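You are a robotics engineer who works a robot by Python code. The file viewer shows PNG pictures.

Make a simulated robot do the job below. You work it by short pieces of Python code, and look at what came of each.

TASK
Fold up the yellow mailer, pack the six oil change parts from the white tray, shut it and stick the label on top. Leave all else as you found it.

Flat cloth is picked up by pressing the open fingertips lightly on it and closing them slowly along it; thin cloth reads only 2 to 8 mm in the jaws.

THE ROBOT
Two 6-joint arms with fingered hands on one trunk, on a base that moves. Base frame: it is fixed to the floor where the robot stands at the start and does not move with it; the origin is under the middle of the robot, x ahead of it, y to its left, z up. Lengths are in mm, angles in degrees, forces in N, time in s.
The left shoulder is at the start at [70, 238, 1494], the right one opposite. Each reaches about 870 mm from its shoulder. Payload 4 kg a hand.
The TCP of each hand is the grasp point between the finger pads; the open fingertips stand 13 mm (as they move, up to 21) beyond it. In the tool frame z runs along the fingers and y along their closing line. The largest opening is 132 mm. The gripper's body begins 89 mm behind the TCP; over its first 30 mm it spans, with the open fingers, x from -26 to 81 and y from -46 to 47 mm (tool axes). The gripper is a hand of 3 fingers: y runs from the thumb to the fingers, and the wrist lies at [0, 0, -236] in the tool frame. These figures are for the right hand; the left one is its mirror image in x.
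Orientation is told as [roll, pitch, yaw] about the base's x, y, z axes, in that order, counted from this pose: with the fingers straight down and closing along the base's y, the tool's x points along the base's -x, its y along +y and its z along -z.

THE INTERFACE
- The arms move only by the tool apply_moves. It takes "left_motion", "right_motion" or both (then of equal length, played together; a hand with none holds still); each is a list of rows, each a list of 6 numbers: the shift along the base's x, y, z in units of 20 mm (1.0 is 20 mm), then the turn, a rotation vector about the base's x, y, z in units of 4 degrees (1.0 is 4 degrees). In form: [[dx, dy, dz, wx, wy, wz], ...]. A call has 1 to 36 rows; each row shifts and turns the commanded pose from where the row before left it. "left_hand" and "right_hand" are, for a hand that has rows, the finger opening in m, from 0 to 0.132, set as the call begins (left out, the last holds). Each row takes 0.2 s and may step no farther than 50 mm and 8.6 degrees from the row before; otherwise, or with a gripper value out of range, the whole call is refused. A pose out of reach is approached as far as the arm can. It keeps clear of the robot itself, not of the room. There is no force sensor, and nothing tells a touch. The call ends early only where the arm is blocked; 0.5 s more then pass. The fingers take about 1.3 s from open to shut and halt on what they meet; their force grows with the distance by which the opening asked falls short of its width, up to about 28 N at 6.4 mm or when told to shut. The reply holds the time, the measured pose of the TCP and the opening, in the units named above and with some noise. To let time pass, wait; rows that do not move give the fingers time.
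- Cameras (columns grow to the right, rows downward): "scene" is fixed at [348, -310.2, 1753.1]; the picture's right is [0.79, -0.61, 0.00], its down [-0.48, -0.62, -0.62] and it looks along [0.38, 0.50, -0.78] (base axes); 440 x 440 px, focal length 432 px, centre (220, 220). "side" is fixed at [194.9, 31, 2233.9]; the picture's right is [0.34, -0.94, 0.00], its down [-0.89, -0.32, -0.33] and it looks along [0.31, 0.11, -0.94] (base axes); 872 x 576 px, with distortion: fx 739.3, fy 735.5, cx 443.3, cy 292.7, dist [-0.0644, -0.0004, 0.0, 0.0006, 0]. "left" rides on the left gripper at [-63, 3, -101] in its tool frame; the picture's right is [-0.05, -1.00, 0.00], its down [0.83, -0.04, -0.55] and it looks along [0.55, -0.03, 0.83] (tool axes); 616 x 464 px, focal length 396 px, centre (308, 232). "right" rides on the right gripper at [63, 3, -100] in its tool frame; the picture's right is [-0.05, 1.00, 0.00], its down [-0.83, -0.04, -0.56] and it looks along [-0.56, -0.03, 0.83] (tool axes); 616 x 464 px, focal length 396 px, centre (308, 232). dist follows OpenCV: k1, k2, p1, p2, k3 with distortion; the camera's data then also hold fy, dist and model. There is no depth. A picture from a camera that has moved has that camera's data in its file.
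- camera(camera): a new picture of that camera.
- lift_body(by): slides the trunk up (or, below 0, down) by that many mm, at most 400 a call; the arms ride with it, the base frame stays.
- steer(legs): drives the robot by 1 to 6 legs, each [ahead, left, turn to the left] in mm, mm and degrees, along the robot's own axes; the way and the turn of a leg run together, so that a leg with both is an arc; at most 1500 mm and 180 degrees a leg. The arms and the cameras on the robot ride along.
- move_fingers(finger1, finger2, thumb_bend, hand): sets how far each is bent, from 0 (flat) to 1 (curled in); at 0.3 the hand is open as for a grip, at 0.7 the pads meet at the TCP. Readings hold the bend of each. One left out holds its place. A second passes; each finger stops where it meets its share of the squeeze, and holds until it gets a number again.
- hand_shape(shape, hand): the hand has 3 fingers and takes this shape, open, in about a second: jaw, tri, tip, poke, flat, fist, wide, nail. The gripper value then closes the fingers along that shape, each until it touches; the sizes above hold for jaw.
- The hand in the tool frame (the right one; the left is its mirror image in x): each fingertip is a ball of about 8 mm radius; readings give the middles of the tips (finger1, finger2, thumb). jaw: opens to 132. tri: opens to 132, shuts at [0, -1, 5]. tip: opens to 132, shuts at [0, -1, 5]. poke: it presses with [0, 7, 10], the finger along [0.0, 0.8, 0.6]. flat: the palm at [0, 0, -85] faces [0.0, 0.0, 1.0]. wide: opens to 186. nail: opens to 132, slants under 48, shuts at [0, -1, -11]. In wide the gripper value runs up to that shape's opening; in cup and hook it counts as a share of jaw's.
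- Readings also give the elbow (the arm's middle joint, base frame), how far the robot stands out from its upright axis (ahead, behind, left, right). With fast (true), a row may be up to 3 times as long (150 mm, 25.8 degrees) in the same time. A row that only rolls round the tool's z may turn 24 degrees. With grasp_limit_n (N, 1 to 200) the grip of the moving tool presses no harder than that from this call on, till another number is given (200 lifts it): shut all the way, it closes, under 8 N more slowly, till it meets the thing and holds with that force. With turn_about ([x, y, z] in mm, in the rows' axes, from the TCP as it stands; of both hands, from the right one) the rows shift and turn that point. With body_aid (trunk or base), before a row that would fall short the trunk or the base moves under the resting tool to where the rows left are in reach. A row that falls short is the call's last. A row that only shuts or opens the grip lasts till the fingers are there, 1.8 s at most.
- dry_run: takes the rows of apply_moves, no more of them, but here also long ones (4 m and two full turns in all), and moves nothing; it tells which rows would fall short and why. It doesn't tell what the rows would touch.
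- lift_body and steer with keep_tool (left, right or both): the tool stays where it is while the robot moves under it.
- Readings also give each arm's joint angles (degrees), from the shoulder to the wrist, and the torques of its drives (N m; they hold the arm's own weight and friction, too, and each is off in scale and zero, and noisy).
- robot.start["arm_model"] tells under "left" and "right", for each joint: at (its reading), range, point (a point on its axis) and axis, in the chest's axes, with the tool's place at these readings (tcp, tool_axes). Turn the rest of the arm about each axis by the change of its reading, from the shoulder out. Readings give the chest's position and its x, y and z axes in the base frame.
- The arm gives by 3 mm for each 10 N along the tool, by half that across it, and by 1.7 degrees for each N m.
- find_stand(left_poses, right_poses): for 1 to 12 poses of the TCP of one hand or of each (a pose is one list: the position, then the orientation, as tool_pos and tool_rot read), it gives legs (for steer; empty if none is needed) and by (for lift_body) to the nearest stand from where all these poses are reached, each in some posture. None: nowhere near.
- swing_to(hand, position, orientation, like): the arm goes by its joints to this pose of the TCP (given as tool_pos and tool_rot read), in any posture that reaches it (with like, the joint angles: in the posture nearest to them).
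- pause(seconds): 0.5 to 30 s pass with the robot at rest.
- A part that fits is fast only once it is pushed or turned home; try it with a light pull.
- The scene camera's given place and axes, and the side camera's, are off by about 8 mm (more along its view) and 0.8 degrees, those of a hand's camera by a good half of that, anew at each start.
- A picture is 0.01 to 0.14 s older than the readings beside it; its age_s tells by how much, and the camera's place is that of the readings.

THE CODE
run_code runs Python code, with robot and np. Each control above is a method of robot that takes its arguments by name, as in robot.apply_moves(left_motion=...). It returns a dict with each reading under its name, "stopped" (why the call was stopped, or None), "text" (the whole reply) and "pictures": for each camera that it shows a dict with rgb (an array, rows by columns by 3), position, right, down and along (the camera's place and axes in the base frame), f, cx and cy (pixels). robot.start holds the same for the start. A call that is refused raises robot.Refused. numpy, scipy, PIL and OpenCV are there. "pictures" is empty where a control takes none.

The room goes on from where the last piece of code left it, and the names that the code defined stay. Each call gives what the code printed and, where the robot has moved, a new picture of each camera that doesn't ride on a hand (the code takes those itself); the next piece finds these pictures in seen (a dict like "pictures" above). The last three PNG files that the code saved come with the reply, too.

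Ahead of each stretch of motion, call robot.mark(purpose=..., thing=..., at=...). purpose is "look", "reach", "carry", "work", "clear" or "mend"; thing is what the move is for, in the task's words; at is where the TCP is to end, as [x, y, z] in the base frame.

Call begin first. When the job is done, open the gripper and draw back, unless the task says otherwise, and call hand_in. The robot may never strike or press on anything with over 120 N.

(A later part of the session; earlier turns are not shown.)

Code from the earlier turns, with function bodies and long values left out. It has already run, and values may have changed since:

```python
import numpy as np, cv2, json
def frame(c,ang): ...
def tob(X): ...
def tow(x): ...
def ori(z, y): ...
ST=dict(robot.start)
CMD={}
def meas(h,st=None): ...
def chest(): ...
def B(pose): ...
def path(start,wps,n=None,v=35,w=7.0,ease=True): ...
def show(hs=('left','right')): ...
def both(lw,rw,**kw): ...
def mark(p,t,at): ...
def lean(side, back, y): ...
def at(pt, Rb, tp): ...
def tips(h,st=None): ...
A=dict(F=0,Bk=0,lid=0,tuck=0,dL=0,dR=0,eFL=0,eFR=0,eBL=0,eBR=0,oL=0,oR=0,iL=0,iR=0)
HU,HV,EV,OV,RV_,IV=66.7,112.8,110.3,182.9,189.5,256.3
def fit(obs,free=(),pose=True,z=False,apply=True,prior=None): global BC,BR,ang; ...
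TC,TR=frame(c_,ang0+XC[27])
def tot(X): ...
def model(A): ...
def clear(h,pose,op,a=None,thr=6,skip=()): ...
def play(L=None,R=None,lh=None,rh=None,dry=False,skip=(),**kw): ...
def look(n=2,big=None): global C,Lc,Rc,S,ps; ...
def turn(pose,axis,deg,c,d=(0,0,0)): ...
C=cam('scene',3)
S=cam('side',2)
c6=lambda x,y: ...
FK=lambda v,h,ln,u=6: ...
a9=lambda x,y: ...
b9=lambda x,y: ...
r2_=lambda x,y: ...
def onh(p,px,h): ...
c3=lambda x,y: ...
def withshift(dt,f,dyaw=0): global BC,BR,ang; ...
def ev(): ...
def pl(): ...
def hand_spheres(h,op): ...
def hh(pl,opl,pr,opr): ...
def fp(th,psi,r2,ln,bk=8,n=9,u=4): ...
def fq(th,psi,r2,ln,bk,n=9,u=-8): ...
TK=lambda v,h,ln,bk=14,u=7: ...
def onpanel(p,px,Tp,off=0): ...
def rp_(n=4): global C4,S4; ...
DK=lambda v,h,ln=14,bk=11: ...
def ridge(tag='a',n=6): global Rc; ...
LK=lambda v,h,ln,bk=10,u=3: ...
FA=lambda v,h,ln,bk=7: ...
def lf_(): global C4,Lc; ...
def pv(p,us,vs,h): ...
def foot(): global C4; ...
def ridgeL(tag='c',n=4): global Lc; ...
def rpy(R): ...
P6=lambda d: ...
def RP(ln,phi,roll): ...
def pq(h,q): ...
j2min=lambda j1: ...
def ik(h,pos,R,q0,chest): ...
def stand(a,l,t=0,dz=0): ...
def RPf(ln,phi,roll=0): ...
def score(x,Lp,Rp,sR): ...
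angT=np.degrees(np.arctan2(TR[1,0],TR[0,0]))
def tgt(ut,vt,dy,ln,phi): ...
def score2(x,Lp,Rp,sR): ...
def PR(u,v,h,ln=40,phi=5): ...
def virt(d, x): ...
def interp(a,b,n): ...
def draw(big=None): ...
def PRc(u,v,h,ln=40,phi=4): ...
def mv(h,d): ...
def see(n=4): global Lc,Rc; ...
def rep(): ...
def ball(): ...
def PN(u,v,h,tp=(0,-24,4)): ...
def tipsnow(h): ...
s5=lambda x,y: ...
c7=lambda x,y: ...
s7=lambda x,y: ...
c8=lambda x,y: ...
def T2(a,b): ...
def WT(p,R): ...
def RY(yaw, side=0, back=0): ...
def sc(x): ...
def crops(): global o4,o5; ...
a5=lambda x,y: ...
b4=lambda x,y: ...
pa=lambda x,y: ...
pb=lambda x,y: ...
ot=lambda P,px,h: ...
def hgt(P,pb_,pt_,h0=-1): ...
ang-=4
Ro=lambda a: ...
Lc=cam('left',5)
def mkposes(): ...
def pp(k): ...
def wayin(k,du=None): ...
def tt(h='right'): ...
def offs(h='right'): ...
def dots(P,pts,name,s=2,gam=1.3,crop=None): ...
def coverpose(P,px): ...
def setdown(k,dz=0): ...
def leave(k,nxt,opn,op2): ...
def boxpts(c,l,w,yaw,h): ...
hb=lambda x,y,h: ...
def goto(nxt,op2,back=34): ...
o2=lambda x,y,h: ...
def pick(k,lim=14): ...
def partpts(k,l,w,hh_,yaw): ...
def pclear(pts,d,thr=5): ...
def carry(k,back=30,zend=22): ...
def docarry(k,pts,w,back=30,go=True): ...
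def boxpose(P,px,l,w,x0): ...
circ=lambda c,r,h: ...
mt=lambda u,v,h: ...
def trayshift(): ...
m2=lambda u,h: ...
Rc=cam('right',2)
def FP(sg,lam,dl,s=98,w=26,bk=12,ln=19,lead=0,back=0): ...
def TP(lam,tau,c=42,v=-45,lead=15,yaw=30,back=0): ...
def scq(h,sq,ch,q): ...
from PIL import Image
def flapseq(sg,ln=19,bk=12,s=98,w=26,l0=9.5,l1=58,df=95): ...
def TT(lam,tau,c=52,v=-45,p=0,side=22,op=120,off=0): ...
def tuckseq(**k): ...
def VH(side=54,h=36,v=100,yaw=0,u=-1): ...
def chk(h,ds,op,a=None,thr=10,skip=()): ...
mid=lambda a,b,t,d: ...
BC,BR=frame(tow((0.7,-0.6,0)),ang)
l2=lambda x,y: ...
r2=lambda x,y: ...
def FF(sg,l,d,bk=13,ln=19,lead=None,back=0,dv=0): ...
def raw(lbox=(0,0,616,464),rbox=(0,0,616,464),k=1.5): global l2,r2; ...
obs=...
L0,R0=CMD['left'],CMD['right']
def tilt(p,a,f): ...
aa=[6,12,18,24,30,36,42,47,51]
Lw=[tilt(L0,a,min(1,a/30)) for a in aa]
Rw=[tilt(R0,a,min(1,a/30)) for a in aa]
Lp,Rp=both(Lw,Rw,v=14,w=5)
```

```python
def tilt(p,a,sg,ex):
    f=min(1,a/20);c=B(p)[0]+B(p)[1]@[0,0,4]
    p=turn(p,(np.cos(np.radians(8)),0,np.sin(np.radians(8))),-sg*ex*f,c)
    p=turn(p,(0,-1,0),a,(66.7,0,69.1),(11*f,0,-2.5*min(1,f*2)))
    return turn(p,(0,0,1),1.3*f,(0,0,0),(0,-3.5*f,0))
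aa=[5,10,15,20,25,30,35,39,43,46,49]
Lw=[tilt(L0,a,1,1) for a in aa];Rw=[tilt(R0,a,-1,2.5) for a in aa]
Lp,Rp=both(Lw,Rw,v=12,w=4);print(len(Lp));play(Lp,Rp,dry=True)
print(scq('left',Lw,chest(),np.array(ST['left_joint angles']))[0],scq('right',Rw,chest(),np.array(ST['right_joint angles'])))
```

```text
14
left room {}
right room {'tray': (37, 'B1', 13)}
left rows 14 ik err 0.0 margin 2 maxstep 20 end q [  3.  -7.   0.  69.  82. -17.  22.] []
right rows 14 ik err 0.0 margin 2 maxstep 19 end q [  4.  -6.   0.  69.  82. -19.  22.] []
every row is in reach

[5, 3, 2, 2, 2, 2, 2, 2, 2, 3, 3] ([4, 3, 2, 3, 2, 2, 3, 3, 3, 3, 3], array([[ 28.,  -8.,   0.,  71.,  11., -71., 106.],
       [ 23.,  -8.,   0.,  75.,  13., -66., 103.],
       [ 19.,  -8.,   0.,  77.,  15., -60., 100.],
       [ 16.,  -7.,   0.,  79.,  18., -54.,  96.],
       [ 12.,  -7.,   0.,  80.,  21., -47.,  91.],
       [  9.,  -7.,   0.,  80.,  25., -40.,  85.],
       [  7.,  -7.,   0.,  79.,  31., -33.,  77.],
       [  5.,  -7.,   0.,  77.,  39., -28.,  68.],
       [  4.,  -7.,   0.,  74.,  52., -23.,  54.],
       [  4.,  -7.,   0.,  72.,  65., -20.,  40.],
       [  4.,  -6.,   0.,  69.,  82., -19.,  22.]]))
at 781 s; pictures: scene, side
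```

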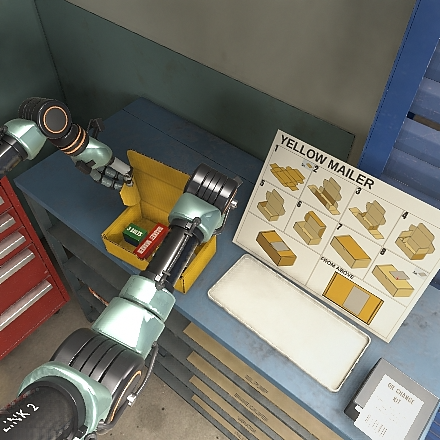

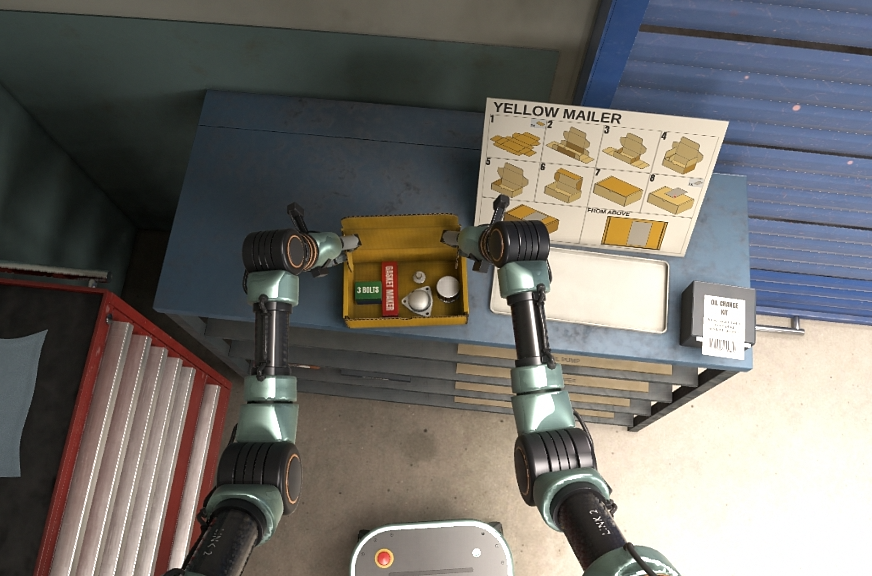

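```python
Lp,Rp=both(Lw[:6],Rw[:6],v=12,w=4.5)
mark('work','lid of the yellow mailer',Rw[-1][0])
play(Lp,Rp);show()
BC,BR=frame(tow((11,-3.5,0)),ang+1.3);ang+=1.3;A.update(lid=37.5);look(2)
```

```text
left box pos [ -7.2  99.2 134.1] meas-cmd [-1.2  1.7  2.1] rot dev [ 0.6  0.  -0. ] w 0.0 wide q [8.1, -8.4, 0.0, 82.1, 20.3, -40.6, 87.6] tq [8.6, -0.33, -0.16, 6.45, -0.03, 0.65, 0.19]
right box pos [  -1.7 -105.7  135.6] meas-cmd [-0.8  1.   3.3] rot dev [-0.3  0.1 -0.4] w 0.0 wide q [8.5, -7.6, 0.0, 81.4, 23.6, -40.9, 86.2] tq [8.48, 0.41, -0.26, 5.31, -0.33, 0.79, 0.19]
at 783 s; pictures: scene, side, a.png, b.png, c.png
```

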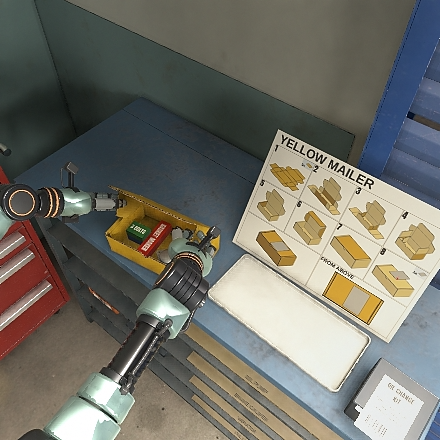

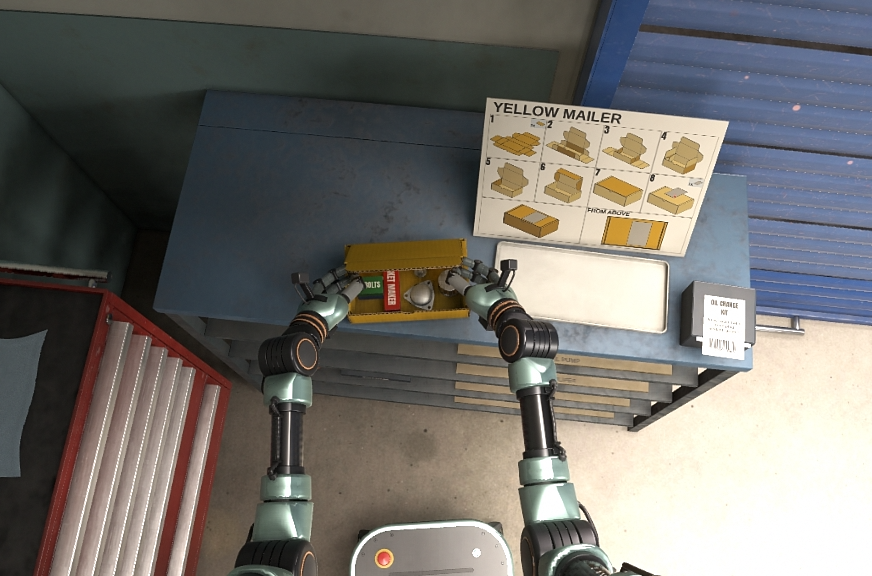

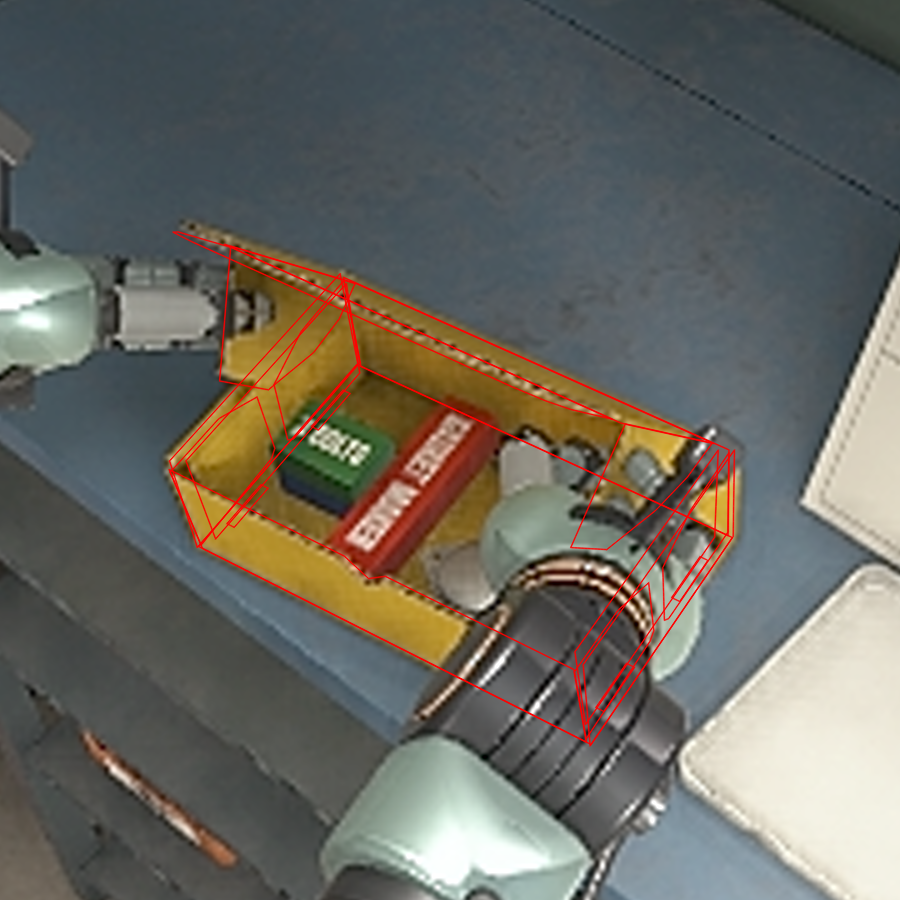

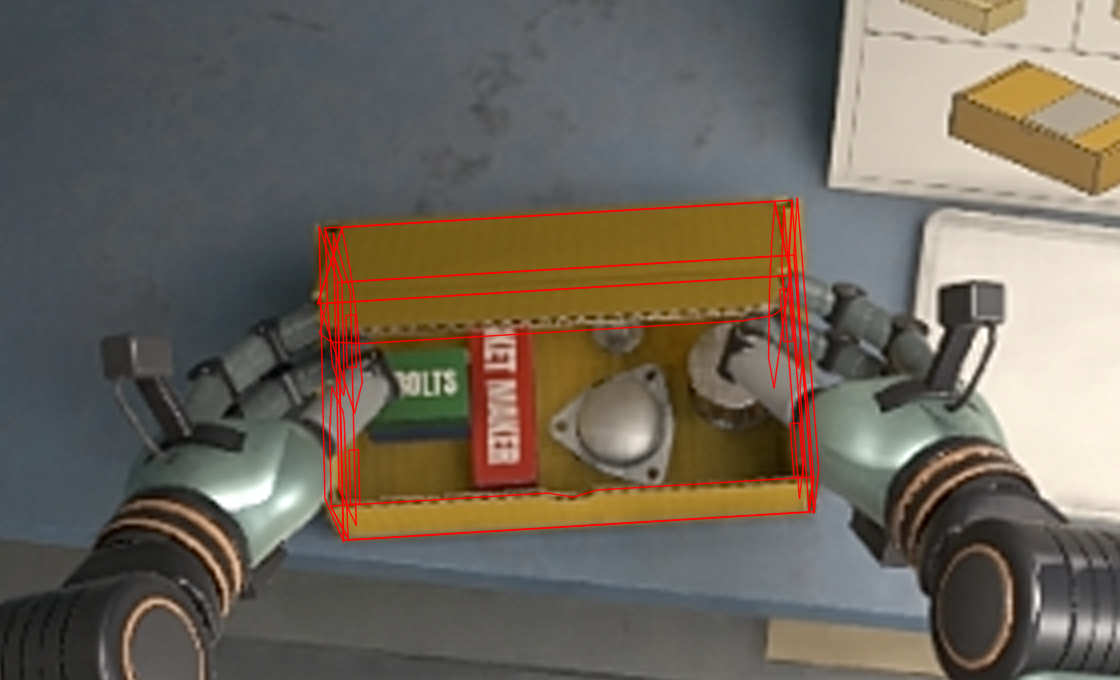

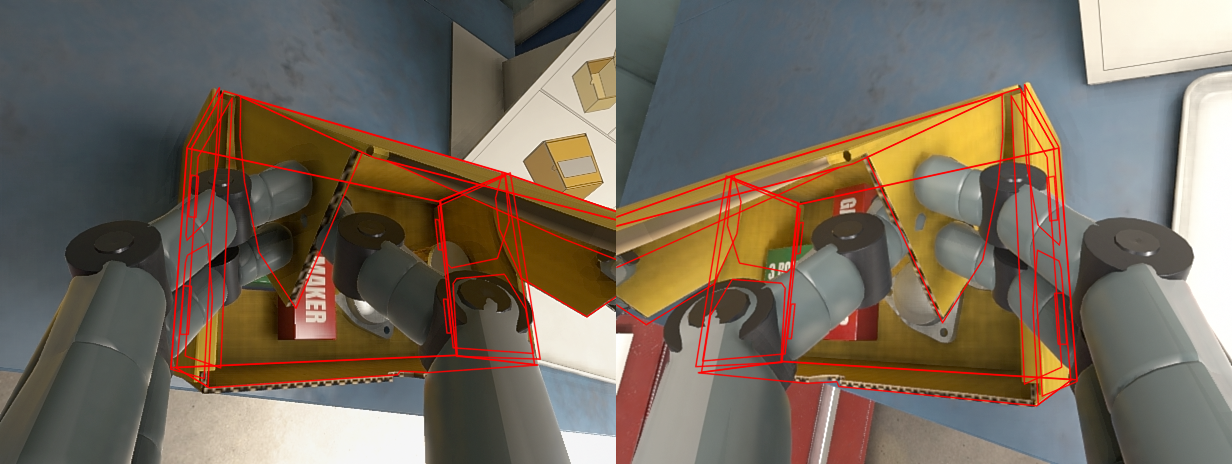

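```python
ex=lambda p:turn(p,(0,-1,0),2,(66.7,0,69.1))
Lp,Rp=both(Lw[6:]+[ex(Lw[-1])],Rw[6:]+[ex(Rw[-1])],v=12,w=3.6)
play(Lp,Rp);show();A.update(lid=57);look(2);print(tips('left').round(1),tips('right').round(1))
```

```text
left box pos [-34.7 103.2  99. ] meas-cmd [-1.9  1.9  0.5] rot dev [ 0.5 -0.1  0.1] w 0.0 wide q [2.9, -7.0, 0.0, 68.3, 92.7, -16.8, 9.8] tq [8.02, -0.09, -0.14, 6.52, 0.52, 0.57, 0.17]
right box pos [ -36.5 -101.6  100.2] meas-cmd [-4.2  1.3  1.3] rot dev [-0.3  0.3 -0.3] w 0.0 wide q [3.0, -6.6, 0.0, 68.4, 90.6, -18.4, 12.6] tq [7.21, -0.23, -0.18, 4.59, 0.26, 0.65, 0.14]
[[-25.3 108.4 106.2]
 [-32.8 106.7  83.6]
 [-31.4  93.4 101.4]] [[ -27.9 -106.4  109.1]
 [ -35.2 -102.4   85.4]
 [ -35.8  -90.5  103.6]]
at 785 s; pictures: scene, side, a.png, b.png, c.png
```

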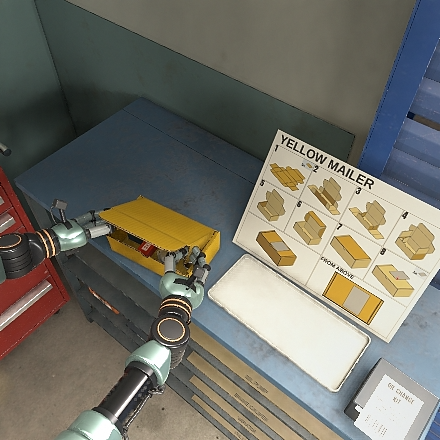

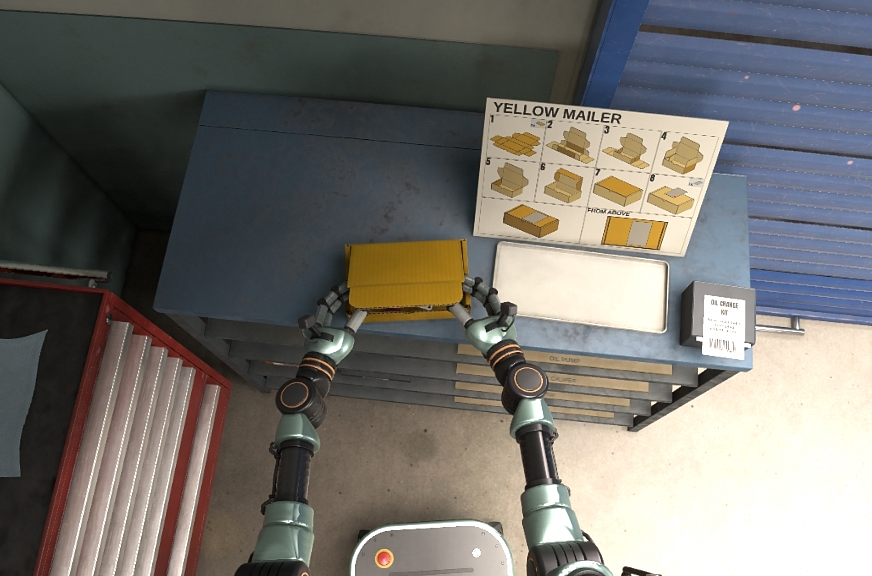

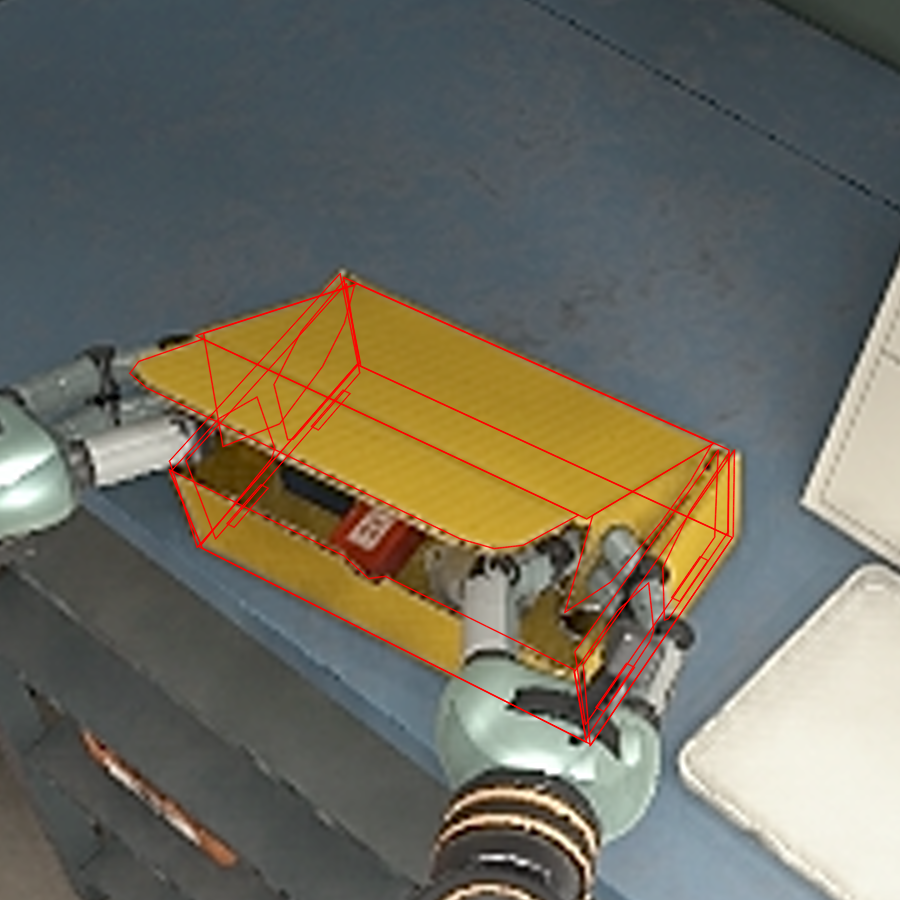

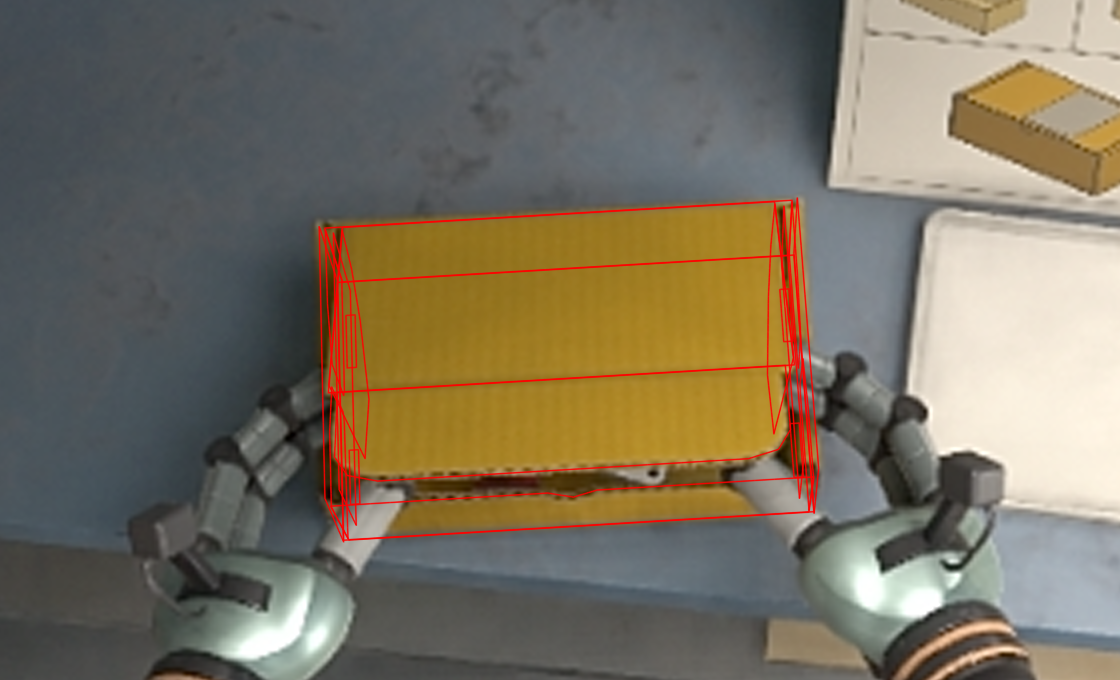

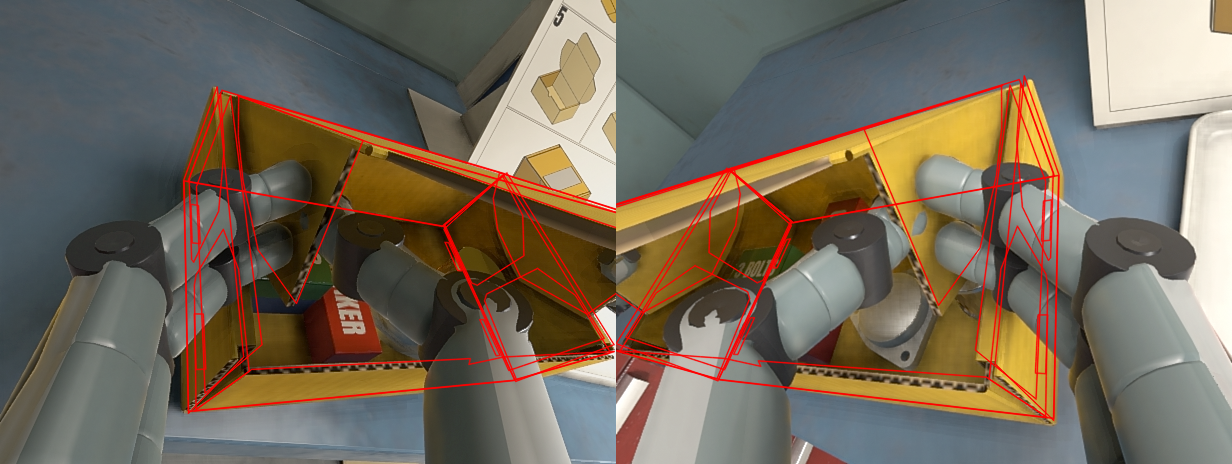

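```python
A.update(dL=90,dR=90)
cb=tob(np.array(ST['chest position']));print(cb,ST['robot x, y, heading'],ang)
res=[]
for da in(0,30,60):
  for dl in(0,40,70):
    for dz in(-135,-90,-50):
        ch=stand(da,dl,0,dz)
        t=[min(scq('right',[x[0] for x in tuckseq(v=v,side=side)],ch,np.array([30,-5,0,70,0,-80,0.]))[0]) for v,side in[(-45,22),(-60,28)]]
        vv=[scq('left',[VH(side,h,v)],ch,np.array([35,0,0,60,40,-80,0.]))[0][0] for side,h,v in[(54,40,100),(45,42,98)]]
        print(da,dl,dz,t,vv)
```

```text
[-653.9   -0.1  607.1] [19.5, -5.5, 23.4] 23.357211975584402
0 0 -135 [-9, -2] [-6, -6]
0 0 -90 [-8, -1] [-6, -6]
0 0 -50 [-7, 0] [-7, -6]
0 40 -135 [-2, 5] [-6, -6]
0 40 -90 [-1, 5] [-6, -6]
0 40 -50 [-1, 6] [-7, -6]
0 70 -135 [3, 6] [-6, -6]
0 70 -90 [4, 10] [-6, -6]
0 70 -50 [4, 10] [-7, -6]
30 0 -135 [-12, -4] [4, 10]
30 0 -90 [-10, -3] [-6, 0]
30 0 -50 [-9, -2] [-6, -6]
30 40 -135 [-4, 2] [5, 10]
30 40 -90 [-3, 5] [-6, 1]
30 40 -50 [-2, 5] [-6, -6]
30 70 -135 [0, 1] [5, 10]
30 70 -90 [3, 6] [-6, 0]
30 70 -50 [4, 10] [-6, -6]
60 0 -135 [-13, -6] [13, 17]
60 0 -90 [-13, -4] [5, 12]
60 0 -50 [-11, -3] [-6, 4]
60 40 -135 [-6, -2] [14, 12]
60 40 -90 [-5, 3] [6, 12]
60 40 -50 [-3, 5] [-6, 4]
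60 70 -135 [-3, -2] [12, 9]
60 70 -90 [1, 2] [6, 10]
60 70 -50 [3, 7] [-6, 3]
at 785 s; pictures: none, as the robot has not moved
```

```python
def backz(p,d):return p[0]-p[1][:,2]*d,p[1]
L1=(CMD['left'][0]+[0,0,2],CMD['left'][1]);R1=(CMD['right'][0]+[0,0,2],CMD['right'][1])
wl=[backz(L1,25),backz(L1,52)];wr=[backz(R1,25),backz(R1,52)]
Lp=[L1]*3+path(L1,wl,v=14);Rp=[R1]*3+path(R1,wr,v=14)
chk('left',Lp[2:],22,thr=5);chk('right',Rp[2:],22,thr=5)
mark('clear','lid of the yellow mailer',wr[-1][0])
play(Lp,Rp,22,22);show();look(3)
```

```text
left [(0, ['dL:Btip 1', 'oL:Btip 2', 'iL:Btip 4']), (1, ['dL:Btip 3', 'oL:Btip 4'])]
right [(0, ['dR:Btip 2', 'oR:Btip 2']), (1, ['dR:Btip 4', 'oR:Btip 4']), (2, ['dR:Ttip 5'])]
left box pos [-80.2 120.3 113.6] meas-cmd [-0.2  1.6 -0.3] rot dev [ 0.1 -0.   0. ] w 21.4 wide q [-6.7, -5.5, 0.0, 81.6, 82.5, -18.6, 22.2] tq [5.75, -1.93, -0.13, 6.53, 0.24, -0.09, -0.04]
right box pos [ -80.4 -121.2  114.4] meas-cmd [-1.4  0.3  0.2] rot dev [ 0.3  0.1 -0.4] w 21.9 wide q [-6.4, -4.8, 0.0, 81.3, 83.3, -20.2, 22.6] tq [6.59, -1.44, 0.18, 5.88, 0.07, 0.07, 0.01]
at 788 s; pictures: scene, side, a.png, b.png, c.png
```

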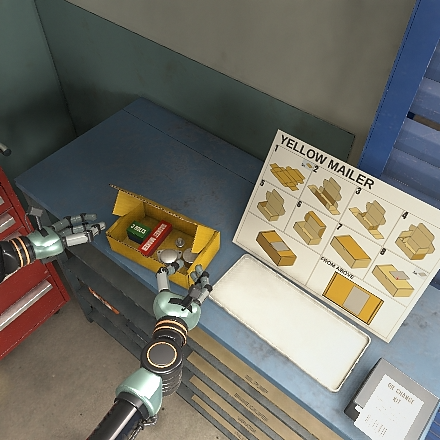

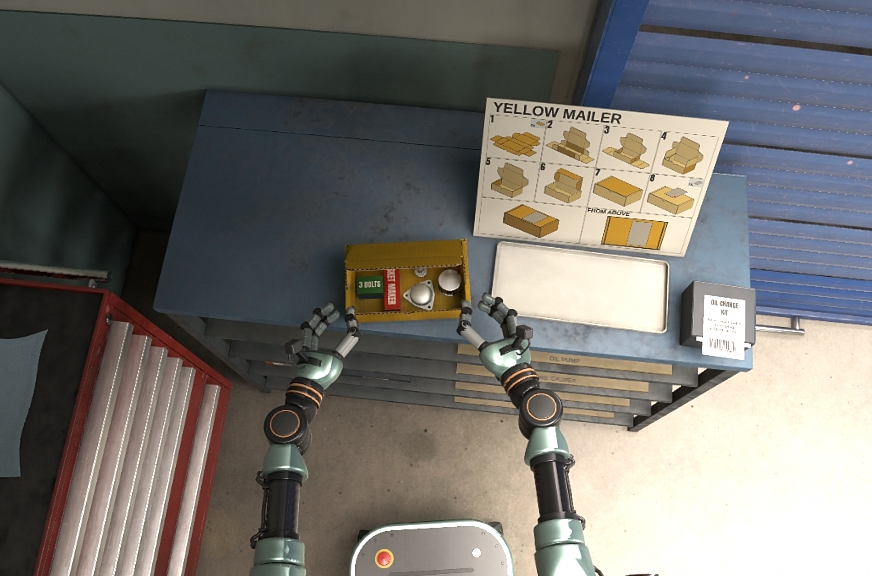

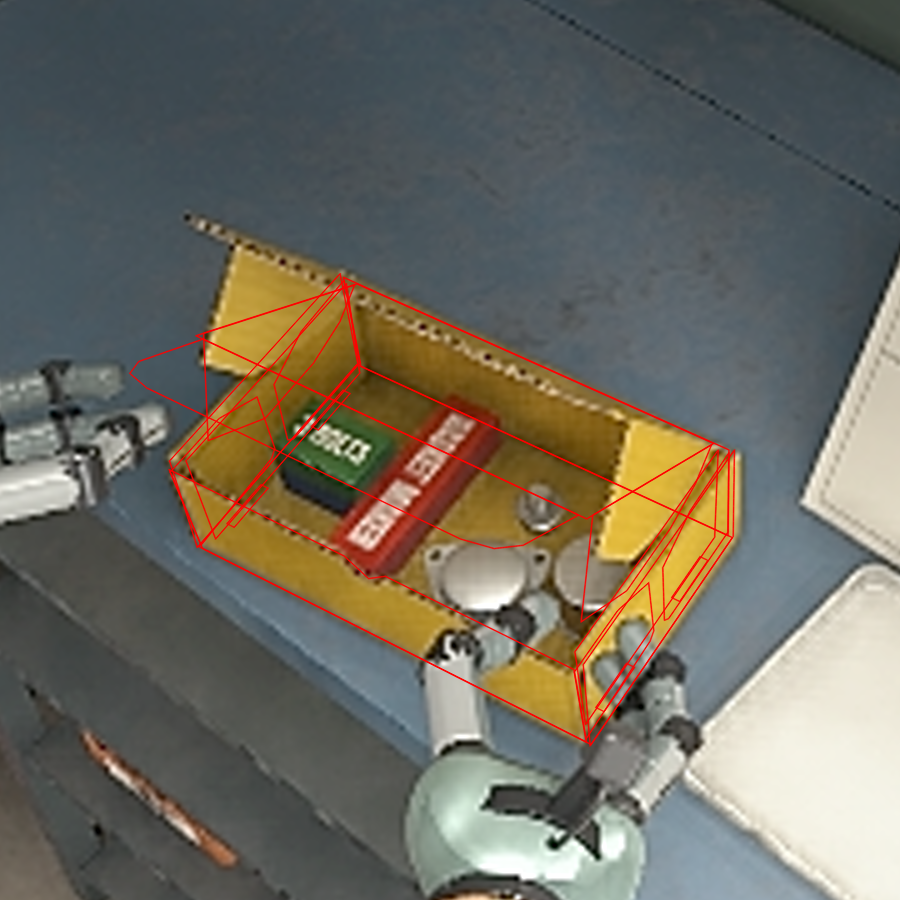

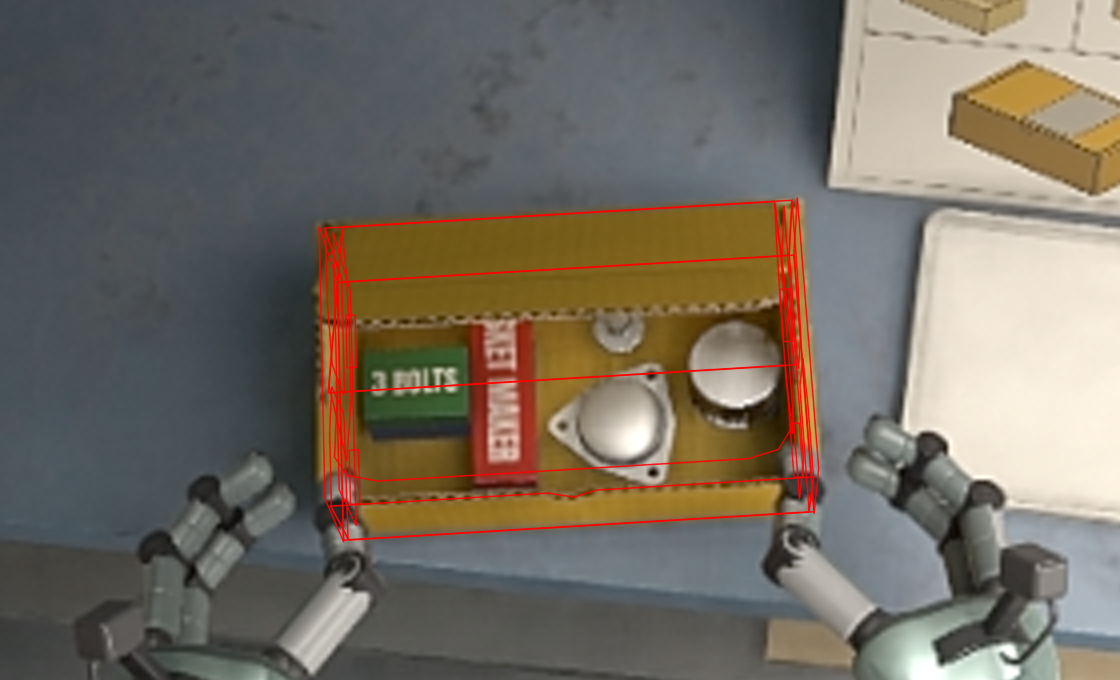

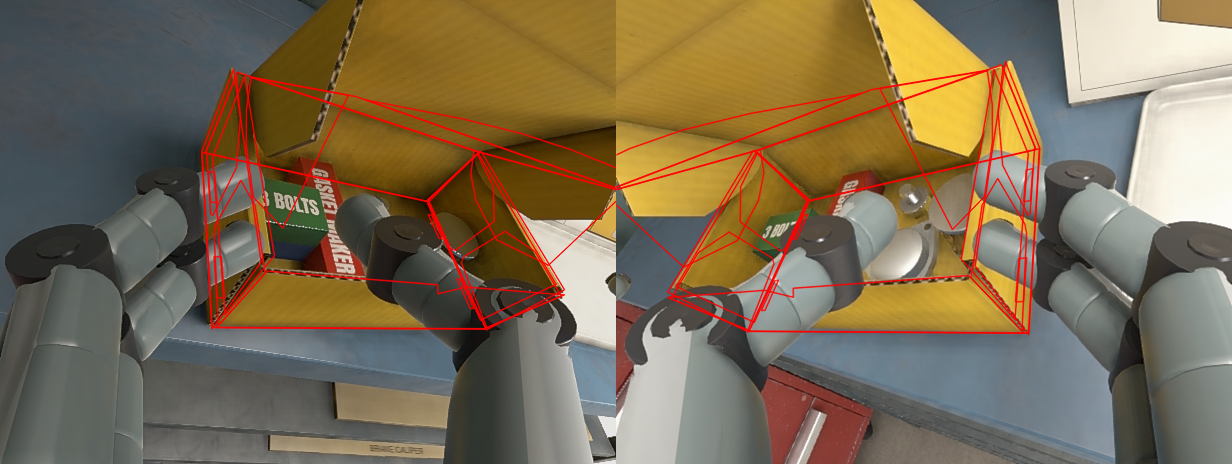

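```python
raw((190,0,616,300),(0,0,426,300),2)
```

```text
at 788 s; pictures: a.png, b.png, c.png
```

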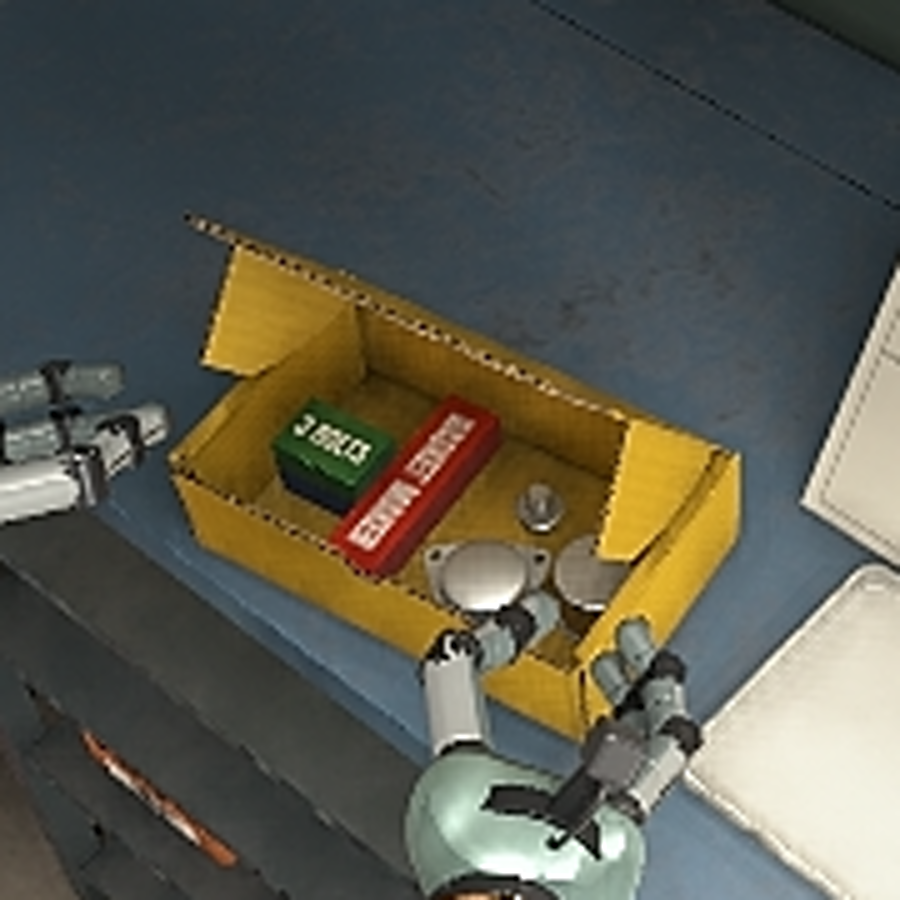

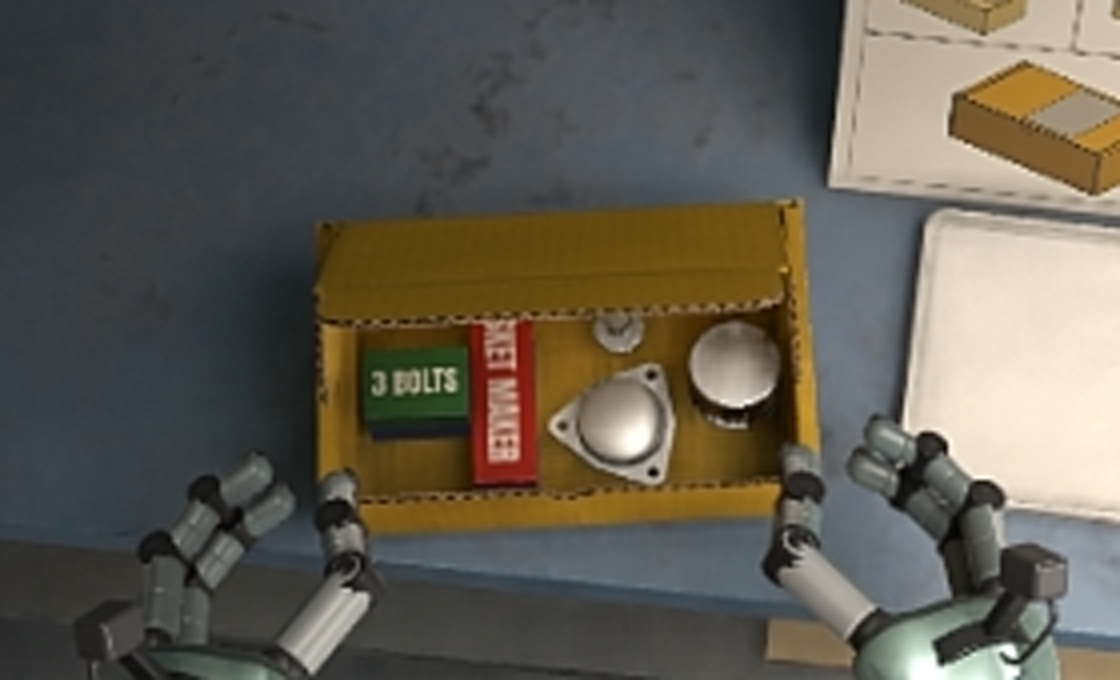

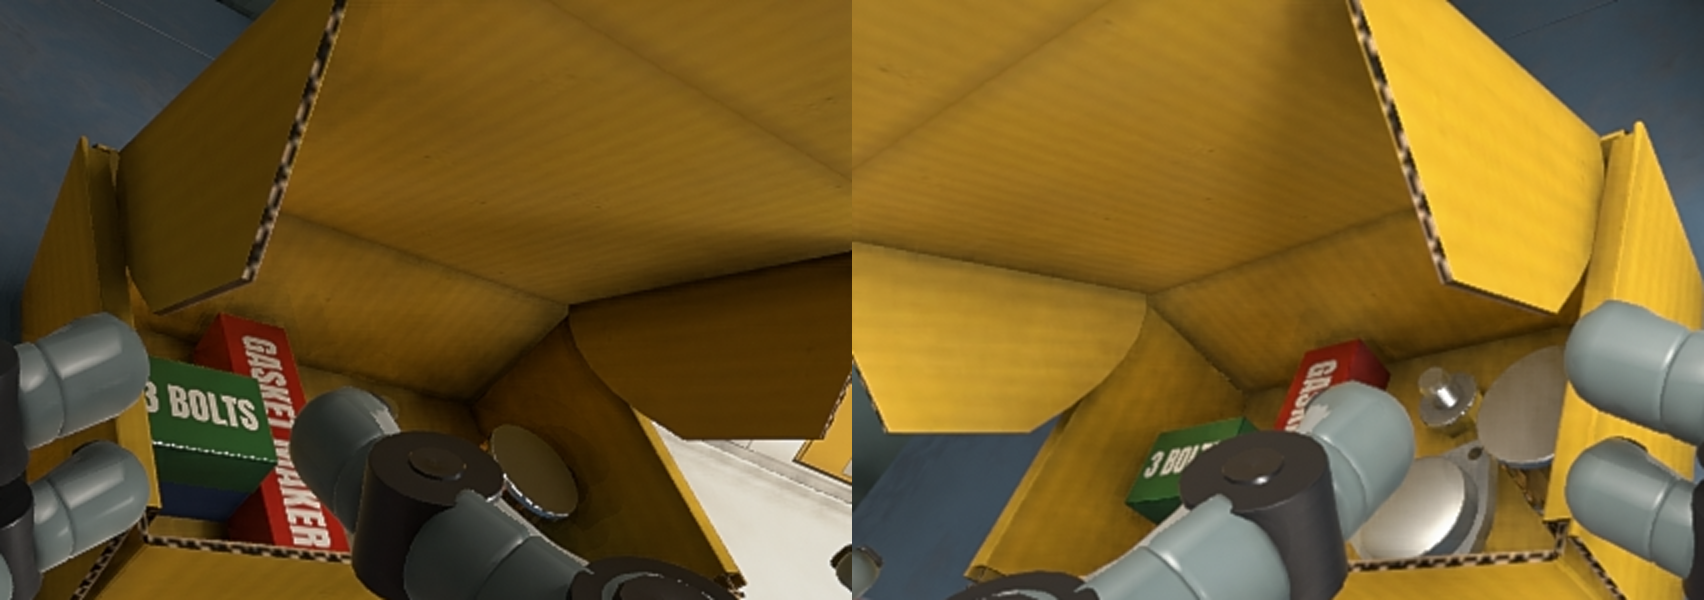

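```python
A.update(lid=35,dL=87,dR=87)
obs=[(S,'F',(-136.2,-EV),b4(808,477)),(S,'Bk',(136.2,-EV),b4(795,203)),(S,'Bk',(136.2,EV),b4(326,225)),(S,'lid',(264.5,102),b4(318,290)),(S,'lid',(264.5,-102),b4(786,268)),
(Lc,'dL',(237.6,162,-1),l2(249,281)),(Lc,'dL',(192.9,162,-1),l2(158,311)),(Lc,'dR',(237.6,-162),l2(822,438)),(Lc,'dR',(192.9,-162),l2(682,438)),(Lc,'F',(-136.2,EV,-1),l2(141,540)),(Lc,'Bk',(136.2,EV,-1),l2(95,148)),
(Rc,'dR',(237.6,-162,-1),r2(1446,282)),(Rc,'dR',(192.9,-162,-1),r2(1556,312)),(Rc,'dL',(237.6,162),r2(888,433)),(Rc,'dL',(192.9,162),r2(1030,433)),(Rc,'F',(-136.2,-EV,-1),r2(1563,555)),(Rc,'Bk',(136.2,-EV,-1),r2(1626,133)),
(C,'dL',(237.6,162),a5(204,361)),(C,'F',(-136.2,EV),a5(174,468)),(C,'base',(-HU,HV),a5(200,546)),(C,'dR',(237.6,-162,-2),a5(598,553))]
fit(obs,('lid','dL','dR','F'));draw();print(tot(BC),ang-angT)
```

```text
F (-136.2, -110.3) [1.  0.1]; Bk (136.2, -110.3) [-0.3 -0.8]; Bk (136.2, 110.3) [ 0.1 -0.6]; lid (264.5, 102) [-0.4  0.6]; lid (264.5, -102) [1.2 0.2]; dL (237.6, 162, -1) [ 0.3 -0.7]; dL (192.9, 162, -1) [0.6 0.5]; dR (237.6, -162) [-1.7  0.1]; dR (192.9, -162) [0.1 0.1]; F (-136.2, 110.3, -1) [ 4.1 -2. ]; Bk (136.2, 110.3, -1) [ 0.3 -5.2]; dR (237.6, -162, -1) [ 1.9 -0.5]; dR (192.9, -162, -1) [-1.2  0.5]; dL (237.6, 162) [-1.2  0.9]; dL (192.9, 162) [-1.7  0.6]; F (-136.2, -110.3, -1) [-5.3  0.7]; Bk (136.2, -110.3, -1) [-0.2 -3.4]; dL (237.6, 162) [0.1 0.8]; F (-136.2, 110.3) [-0.6 -0.5]; base (-66.7, 112.8) [ 0.1 -0.9]; dR (237.6, -162, -2) [-0.2  0.5]; 
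shift [ 1.5  0.  -0.7 -0. ] {'lid': 36.3, 'dL': 88.3, 'dR': 87.4, 'F': 86.0}
[ -76.2 -166.3   -0. ] 9.070553876838737
at 788 s; pictures: a.png, b.png, c.png
```

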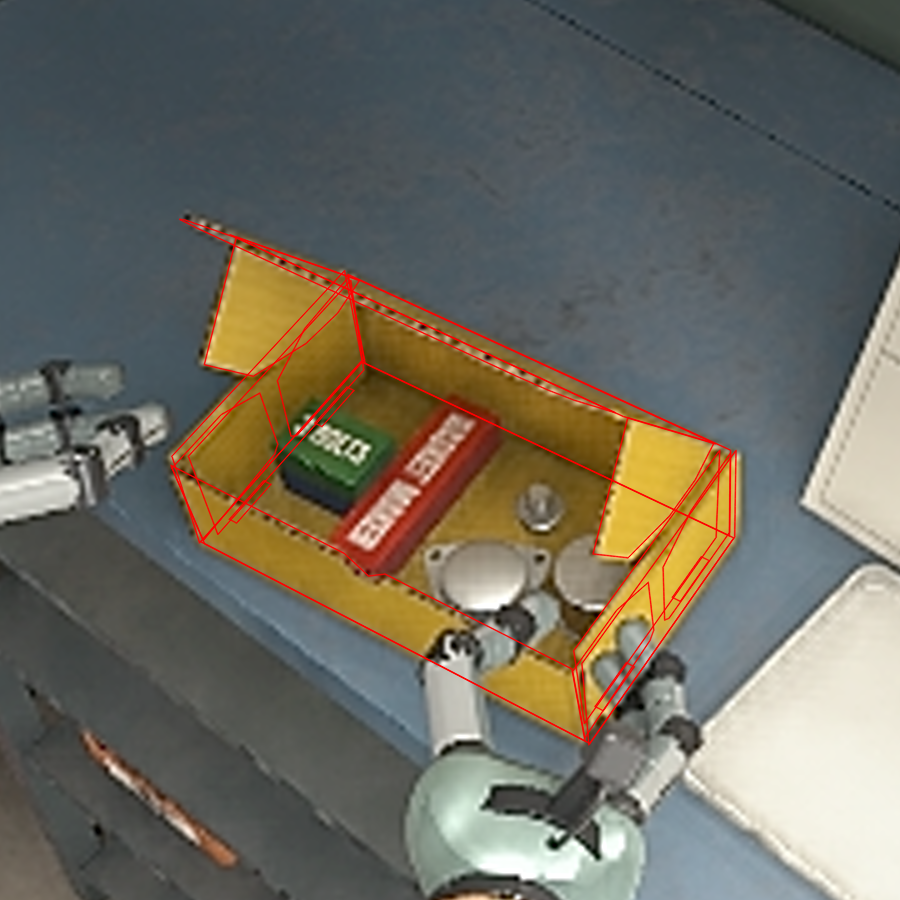

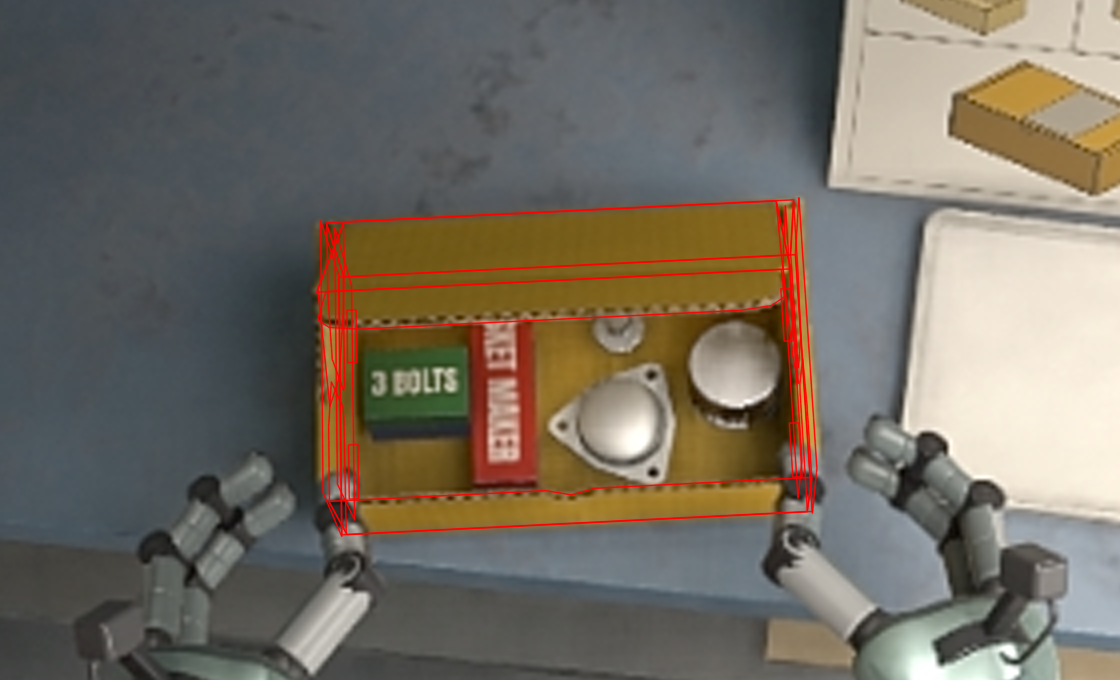

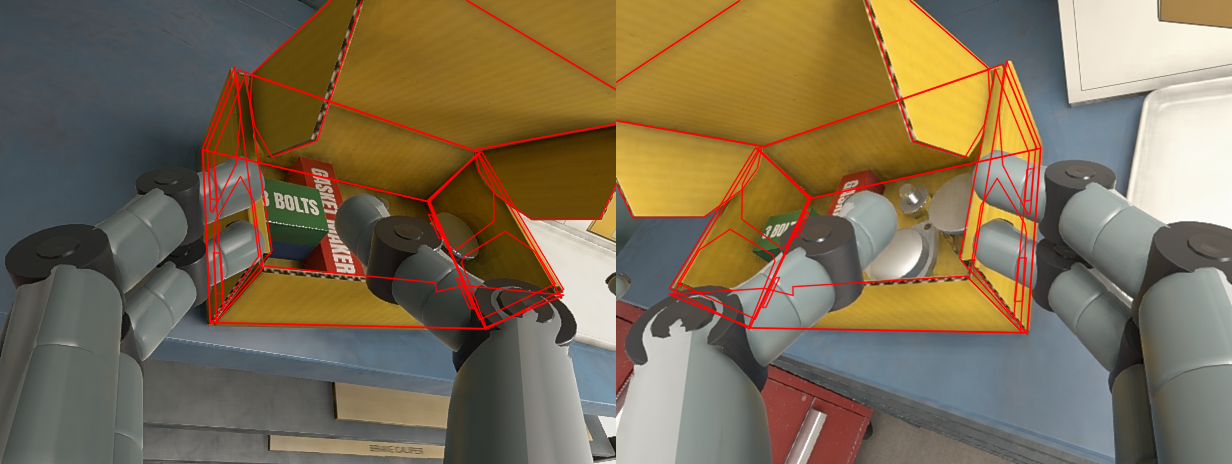

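```python
def PP(lam,tau,c=40,v=-85,lead=0,z=(0.3,1,-0.15),back=0):
    _,T=model({**A,'lid':lam,'tuck':tau});P=(T['tuck']@[264.5+c,v,-1,1])[:3];n=model({**A,'lid':lam,'tuck':tau+lead})[1]['tuck'][:3,2]
    R=ori(z,-n);return at(P-back*R[:,2],R,(0,0,4))
def LF(lam,s=65,v=35,side=12,back=10,op=120,off=0):
    M=model({**A,'lid':lam})[1]['lid'];P=(M@[135.8+s,v,-2-8-off,1])[:3];R=lean(side,back,(0,-1,0))
    return at(P,R,(-12,op/2+8,4.5))
def preseq(z=(0.3,1,-0.15)):
    return [(PP(36,0,z=z,back=45),36,0,24),(PP(36,0,z=z),36,0,24),(PP(38,25,lead=4,z=z),38,25,2),(PP(40,50,lead=8,z=z),40,50,2),(PP(40,73,lead=12,z=z),40,73,2),(PP(38,43,z=z,back=40),37,42,24)]
def tuckseq(**k):
    L=[(54,42,52,5),(54,65,49,18),(55,85,46,30),(56,103,43,38),(61,105,42,40),(66,102,42,40)]
    return [(TT(l,t,c,p=p,**k),l,t) for l,t,c,p in L]
for p,l,t,op in preseq():print(l,t,B(p)[0].round(),clear('right',p,op,{'lid':l,'tuck':t},thr=10),round(np.degrees(np.arcsin(B(p)[1][:,2]@model({**A,'lid':l,'tuck':t})[1]['tuck'][:3,2]))))
for l in(54,66,90):print(l,B(LF(l))[0].round(),clear('left',LF(l),120,{'lid':l,'tuck':100 if l<80 else 92},thr=12),hh(LF(l),120,tuckseq()[3][0],120))
for da,dl,dz in[(0,0,0),(0,0,-70),(0,40,0),(0,40,-70),(25,50,-40),(0,70,-40)]:
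    ch=stand(da,dl,0,dz);print(da,dl,dz)
    print('  pre',scq('right',[x[0] for x in preseq()],ch,np.array([30,10,0,70,70,-80,0.]))[0],' left',scq('left',[LF(36,off=20),LF(54),LF(66),LF(90)],ch,np.array([35,-5,0,60,10,-80,-85.]))[0],
      [min(scq('right',[x[0] for x in tuckseq(v=v,side=side)],ch,np.array([30,-5,0,70,0,-80,0.]))[0]) for v,side in[(-45,22),(-55,28),(-65,32)]])
print(scq('right',[x[0] for x in preseq()],chest(),np.array([30,10,0,70,70,-80,0.]))[1])
```

```text
36 0 [ -46. -131.  213.] [] -8
36 0 [-33. -89. 207.] [] -8
38 25 [-49. -89. 190.] ['tuck:Atip -1'] 0
40 50 [-57. -89. 169.] ['tuck:Atip -2'] 8
40 73 [-54. -89. 154.] ['tuck:Atip -3'] 14
37 42 [ -64. -127.  184.] [] 5
54 [ 33. 102. 108.] ['lid:Atip 1'] (70, 'B1', 'Atip')
66 [ 25. 102.  97.] ['lid:Atip 1'] (74, 'B1', 'Atip')
90 [ 15. 102.  72.] ['lid:Atip 1'] (88, 'B1', 'Atip')
0 0 0
  pre [13, 11, 12, 10, 4, 13]  left [-6, -6, -6, -6] [-5, 0, 3]
0 0 -70
  pre [22, 20, 19, 19, 18, 22]  left [-6, -10, -10, -10] [-7, -2, 2]
0 40 0
  pre [11, 9, 10, 7, 1, 10]  left [-6, -6, -6, -6] [0, 5, 9]
0 40 -70
  pre [20, 19, 20, 19, 17, 20]  left [-6, -10, -10, -10] [-1, 4, 8]
25 50 -40
  pre [21, 20, 20, 19, 16, 20]  left [-6, -10, -10, -10] [0, 6, 10]
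0 70 -40
  pre [15, 14, 15, 13, 10, 15]  left [-6, -6, -6, -6] [4, 9, 13]
[[  28.   12.    0.   49.   95.  -79.  -50.]
 [  31.    7.    0.   44.   91.  -77.  -52.]
 [  28.    7.    0.   46.   92.  -76.  -83.]
 [  28.    7.    0.   41.   93.  -76. -117.]
 [  32.    7.    0.   31.   94.  -77. -150.]
 [  25.   11.    0.   47.   95.  -79.  -97.]]
at 788 s; pictures: none, as the robot has not moved
```

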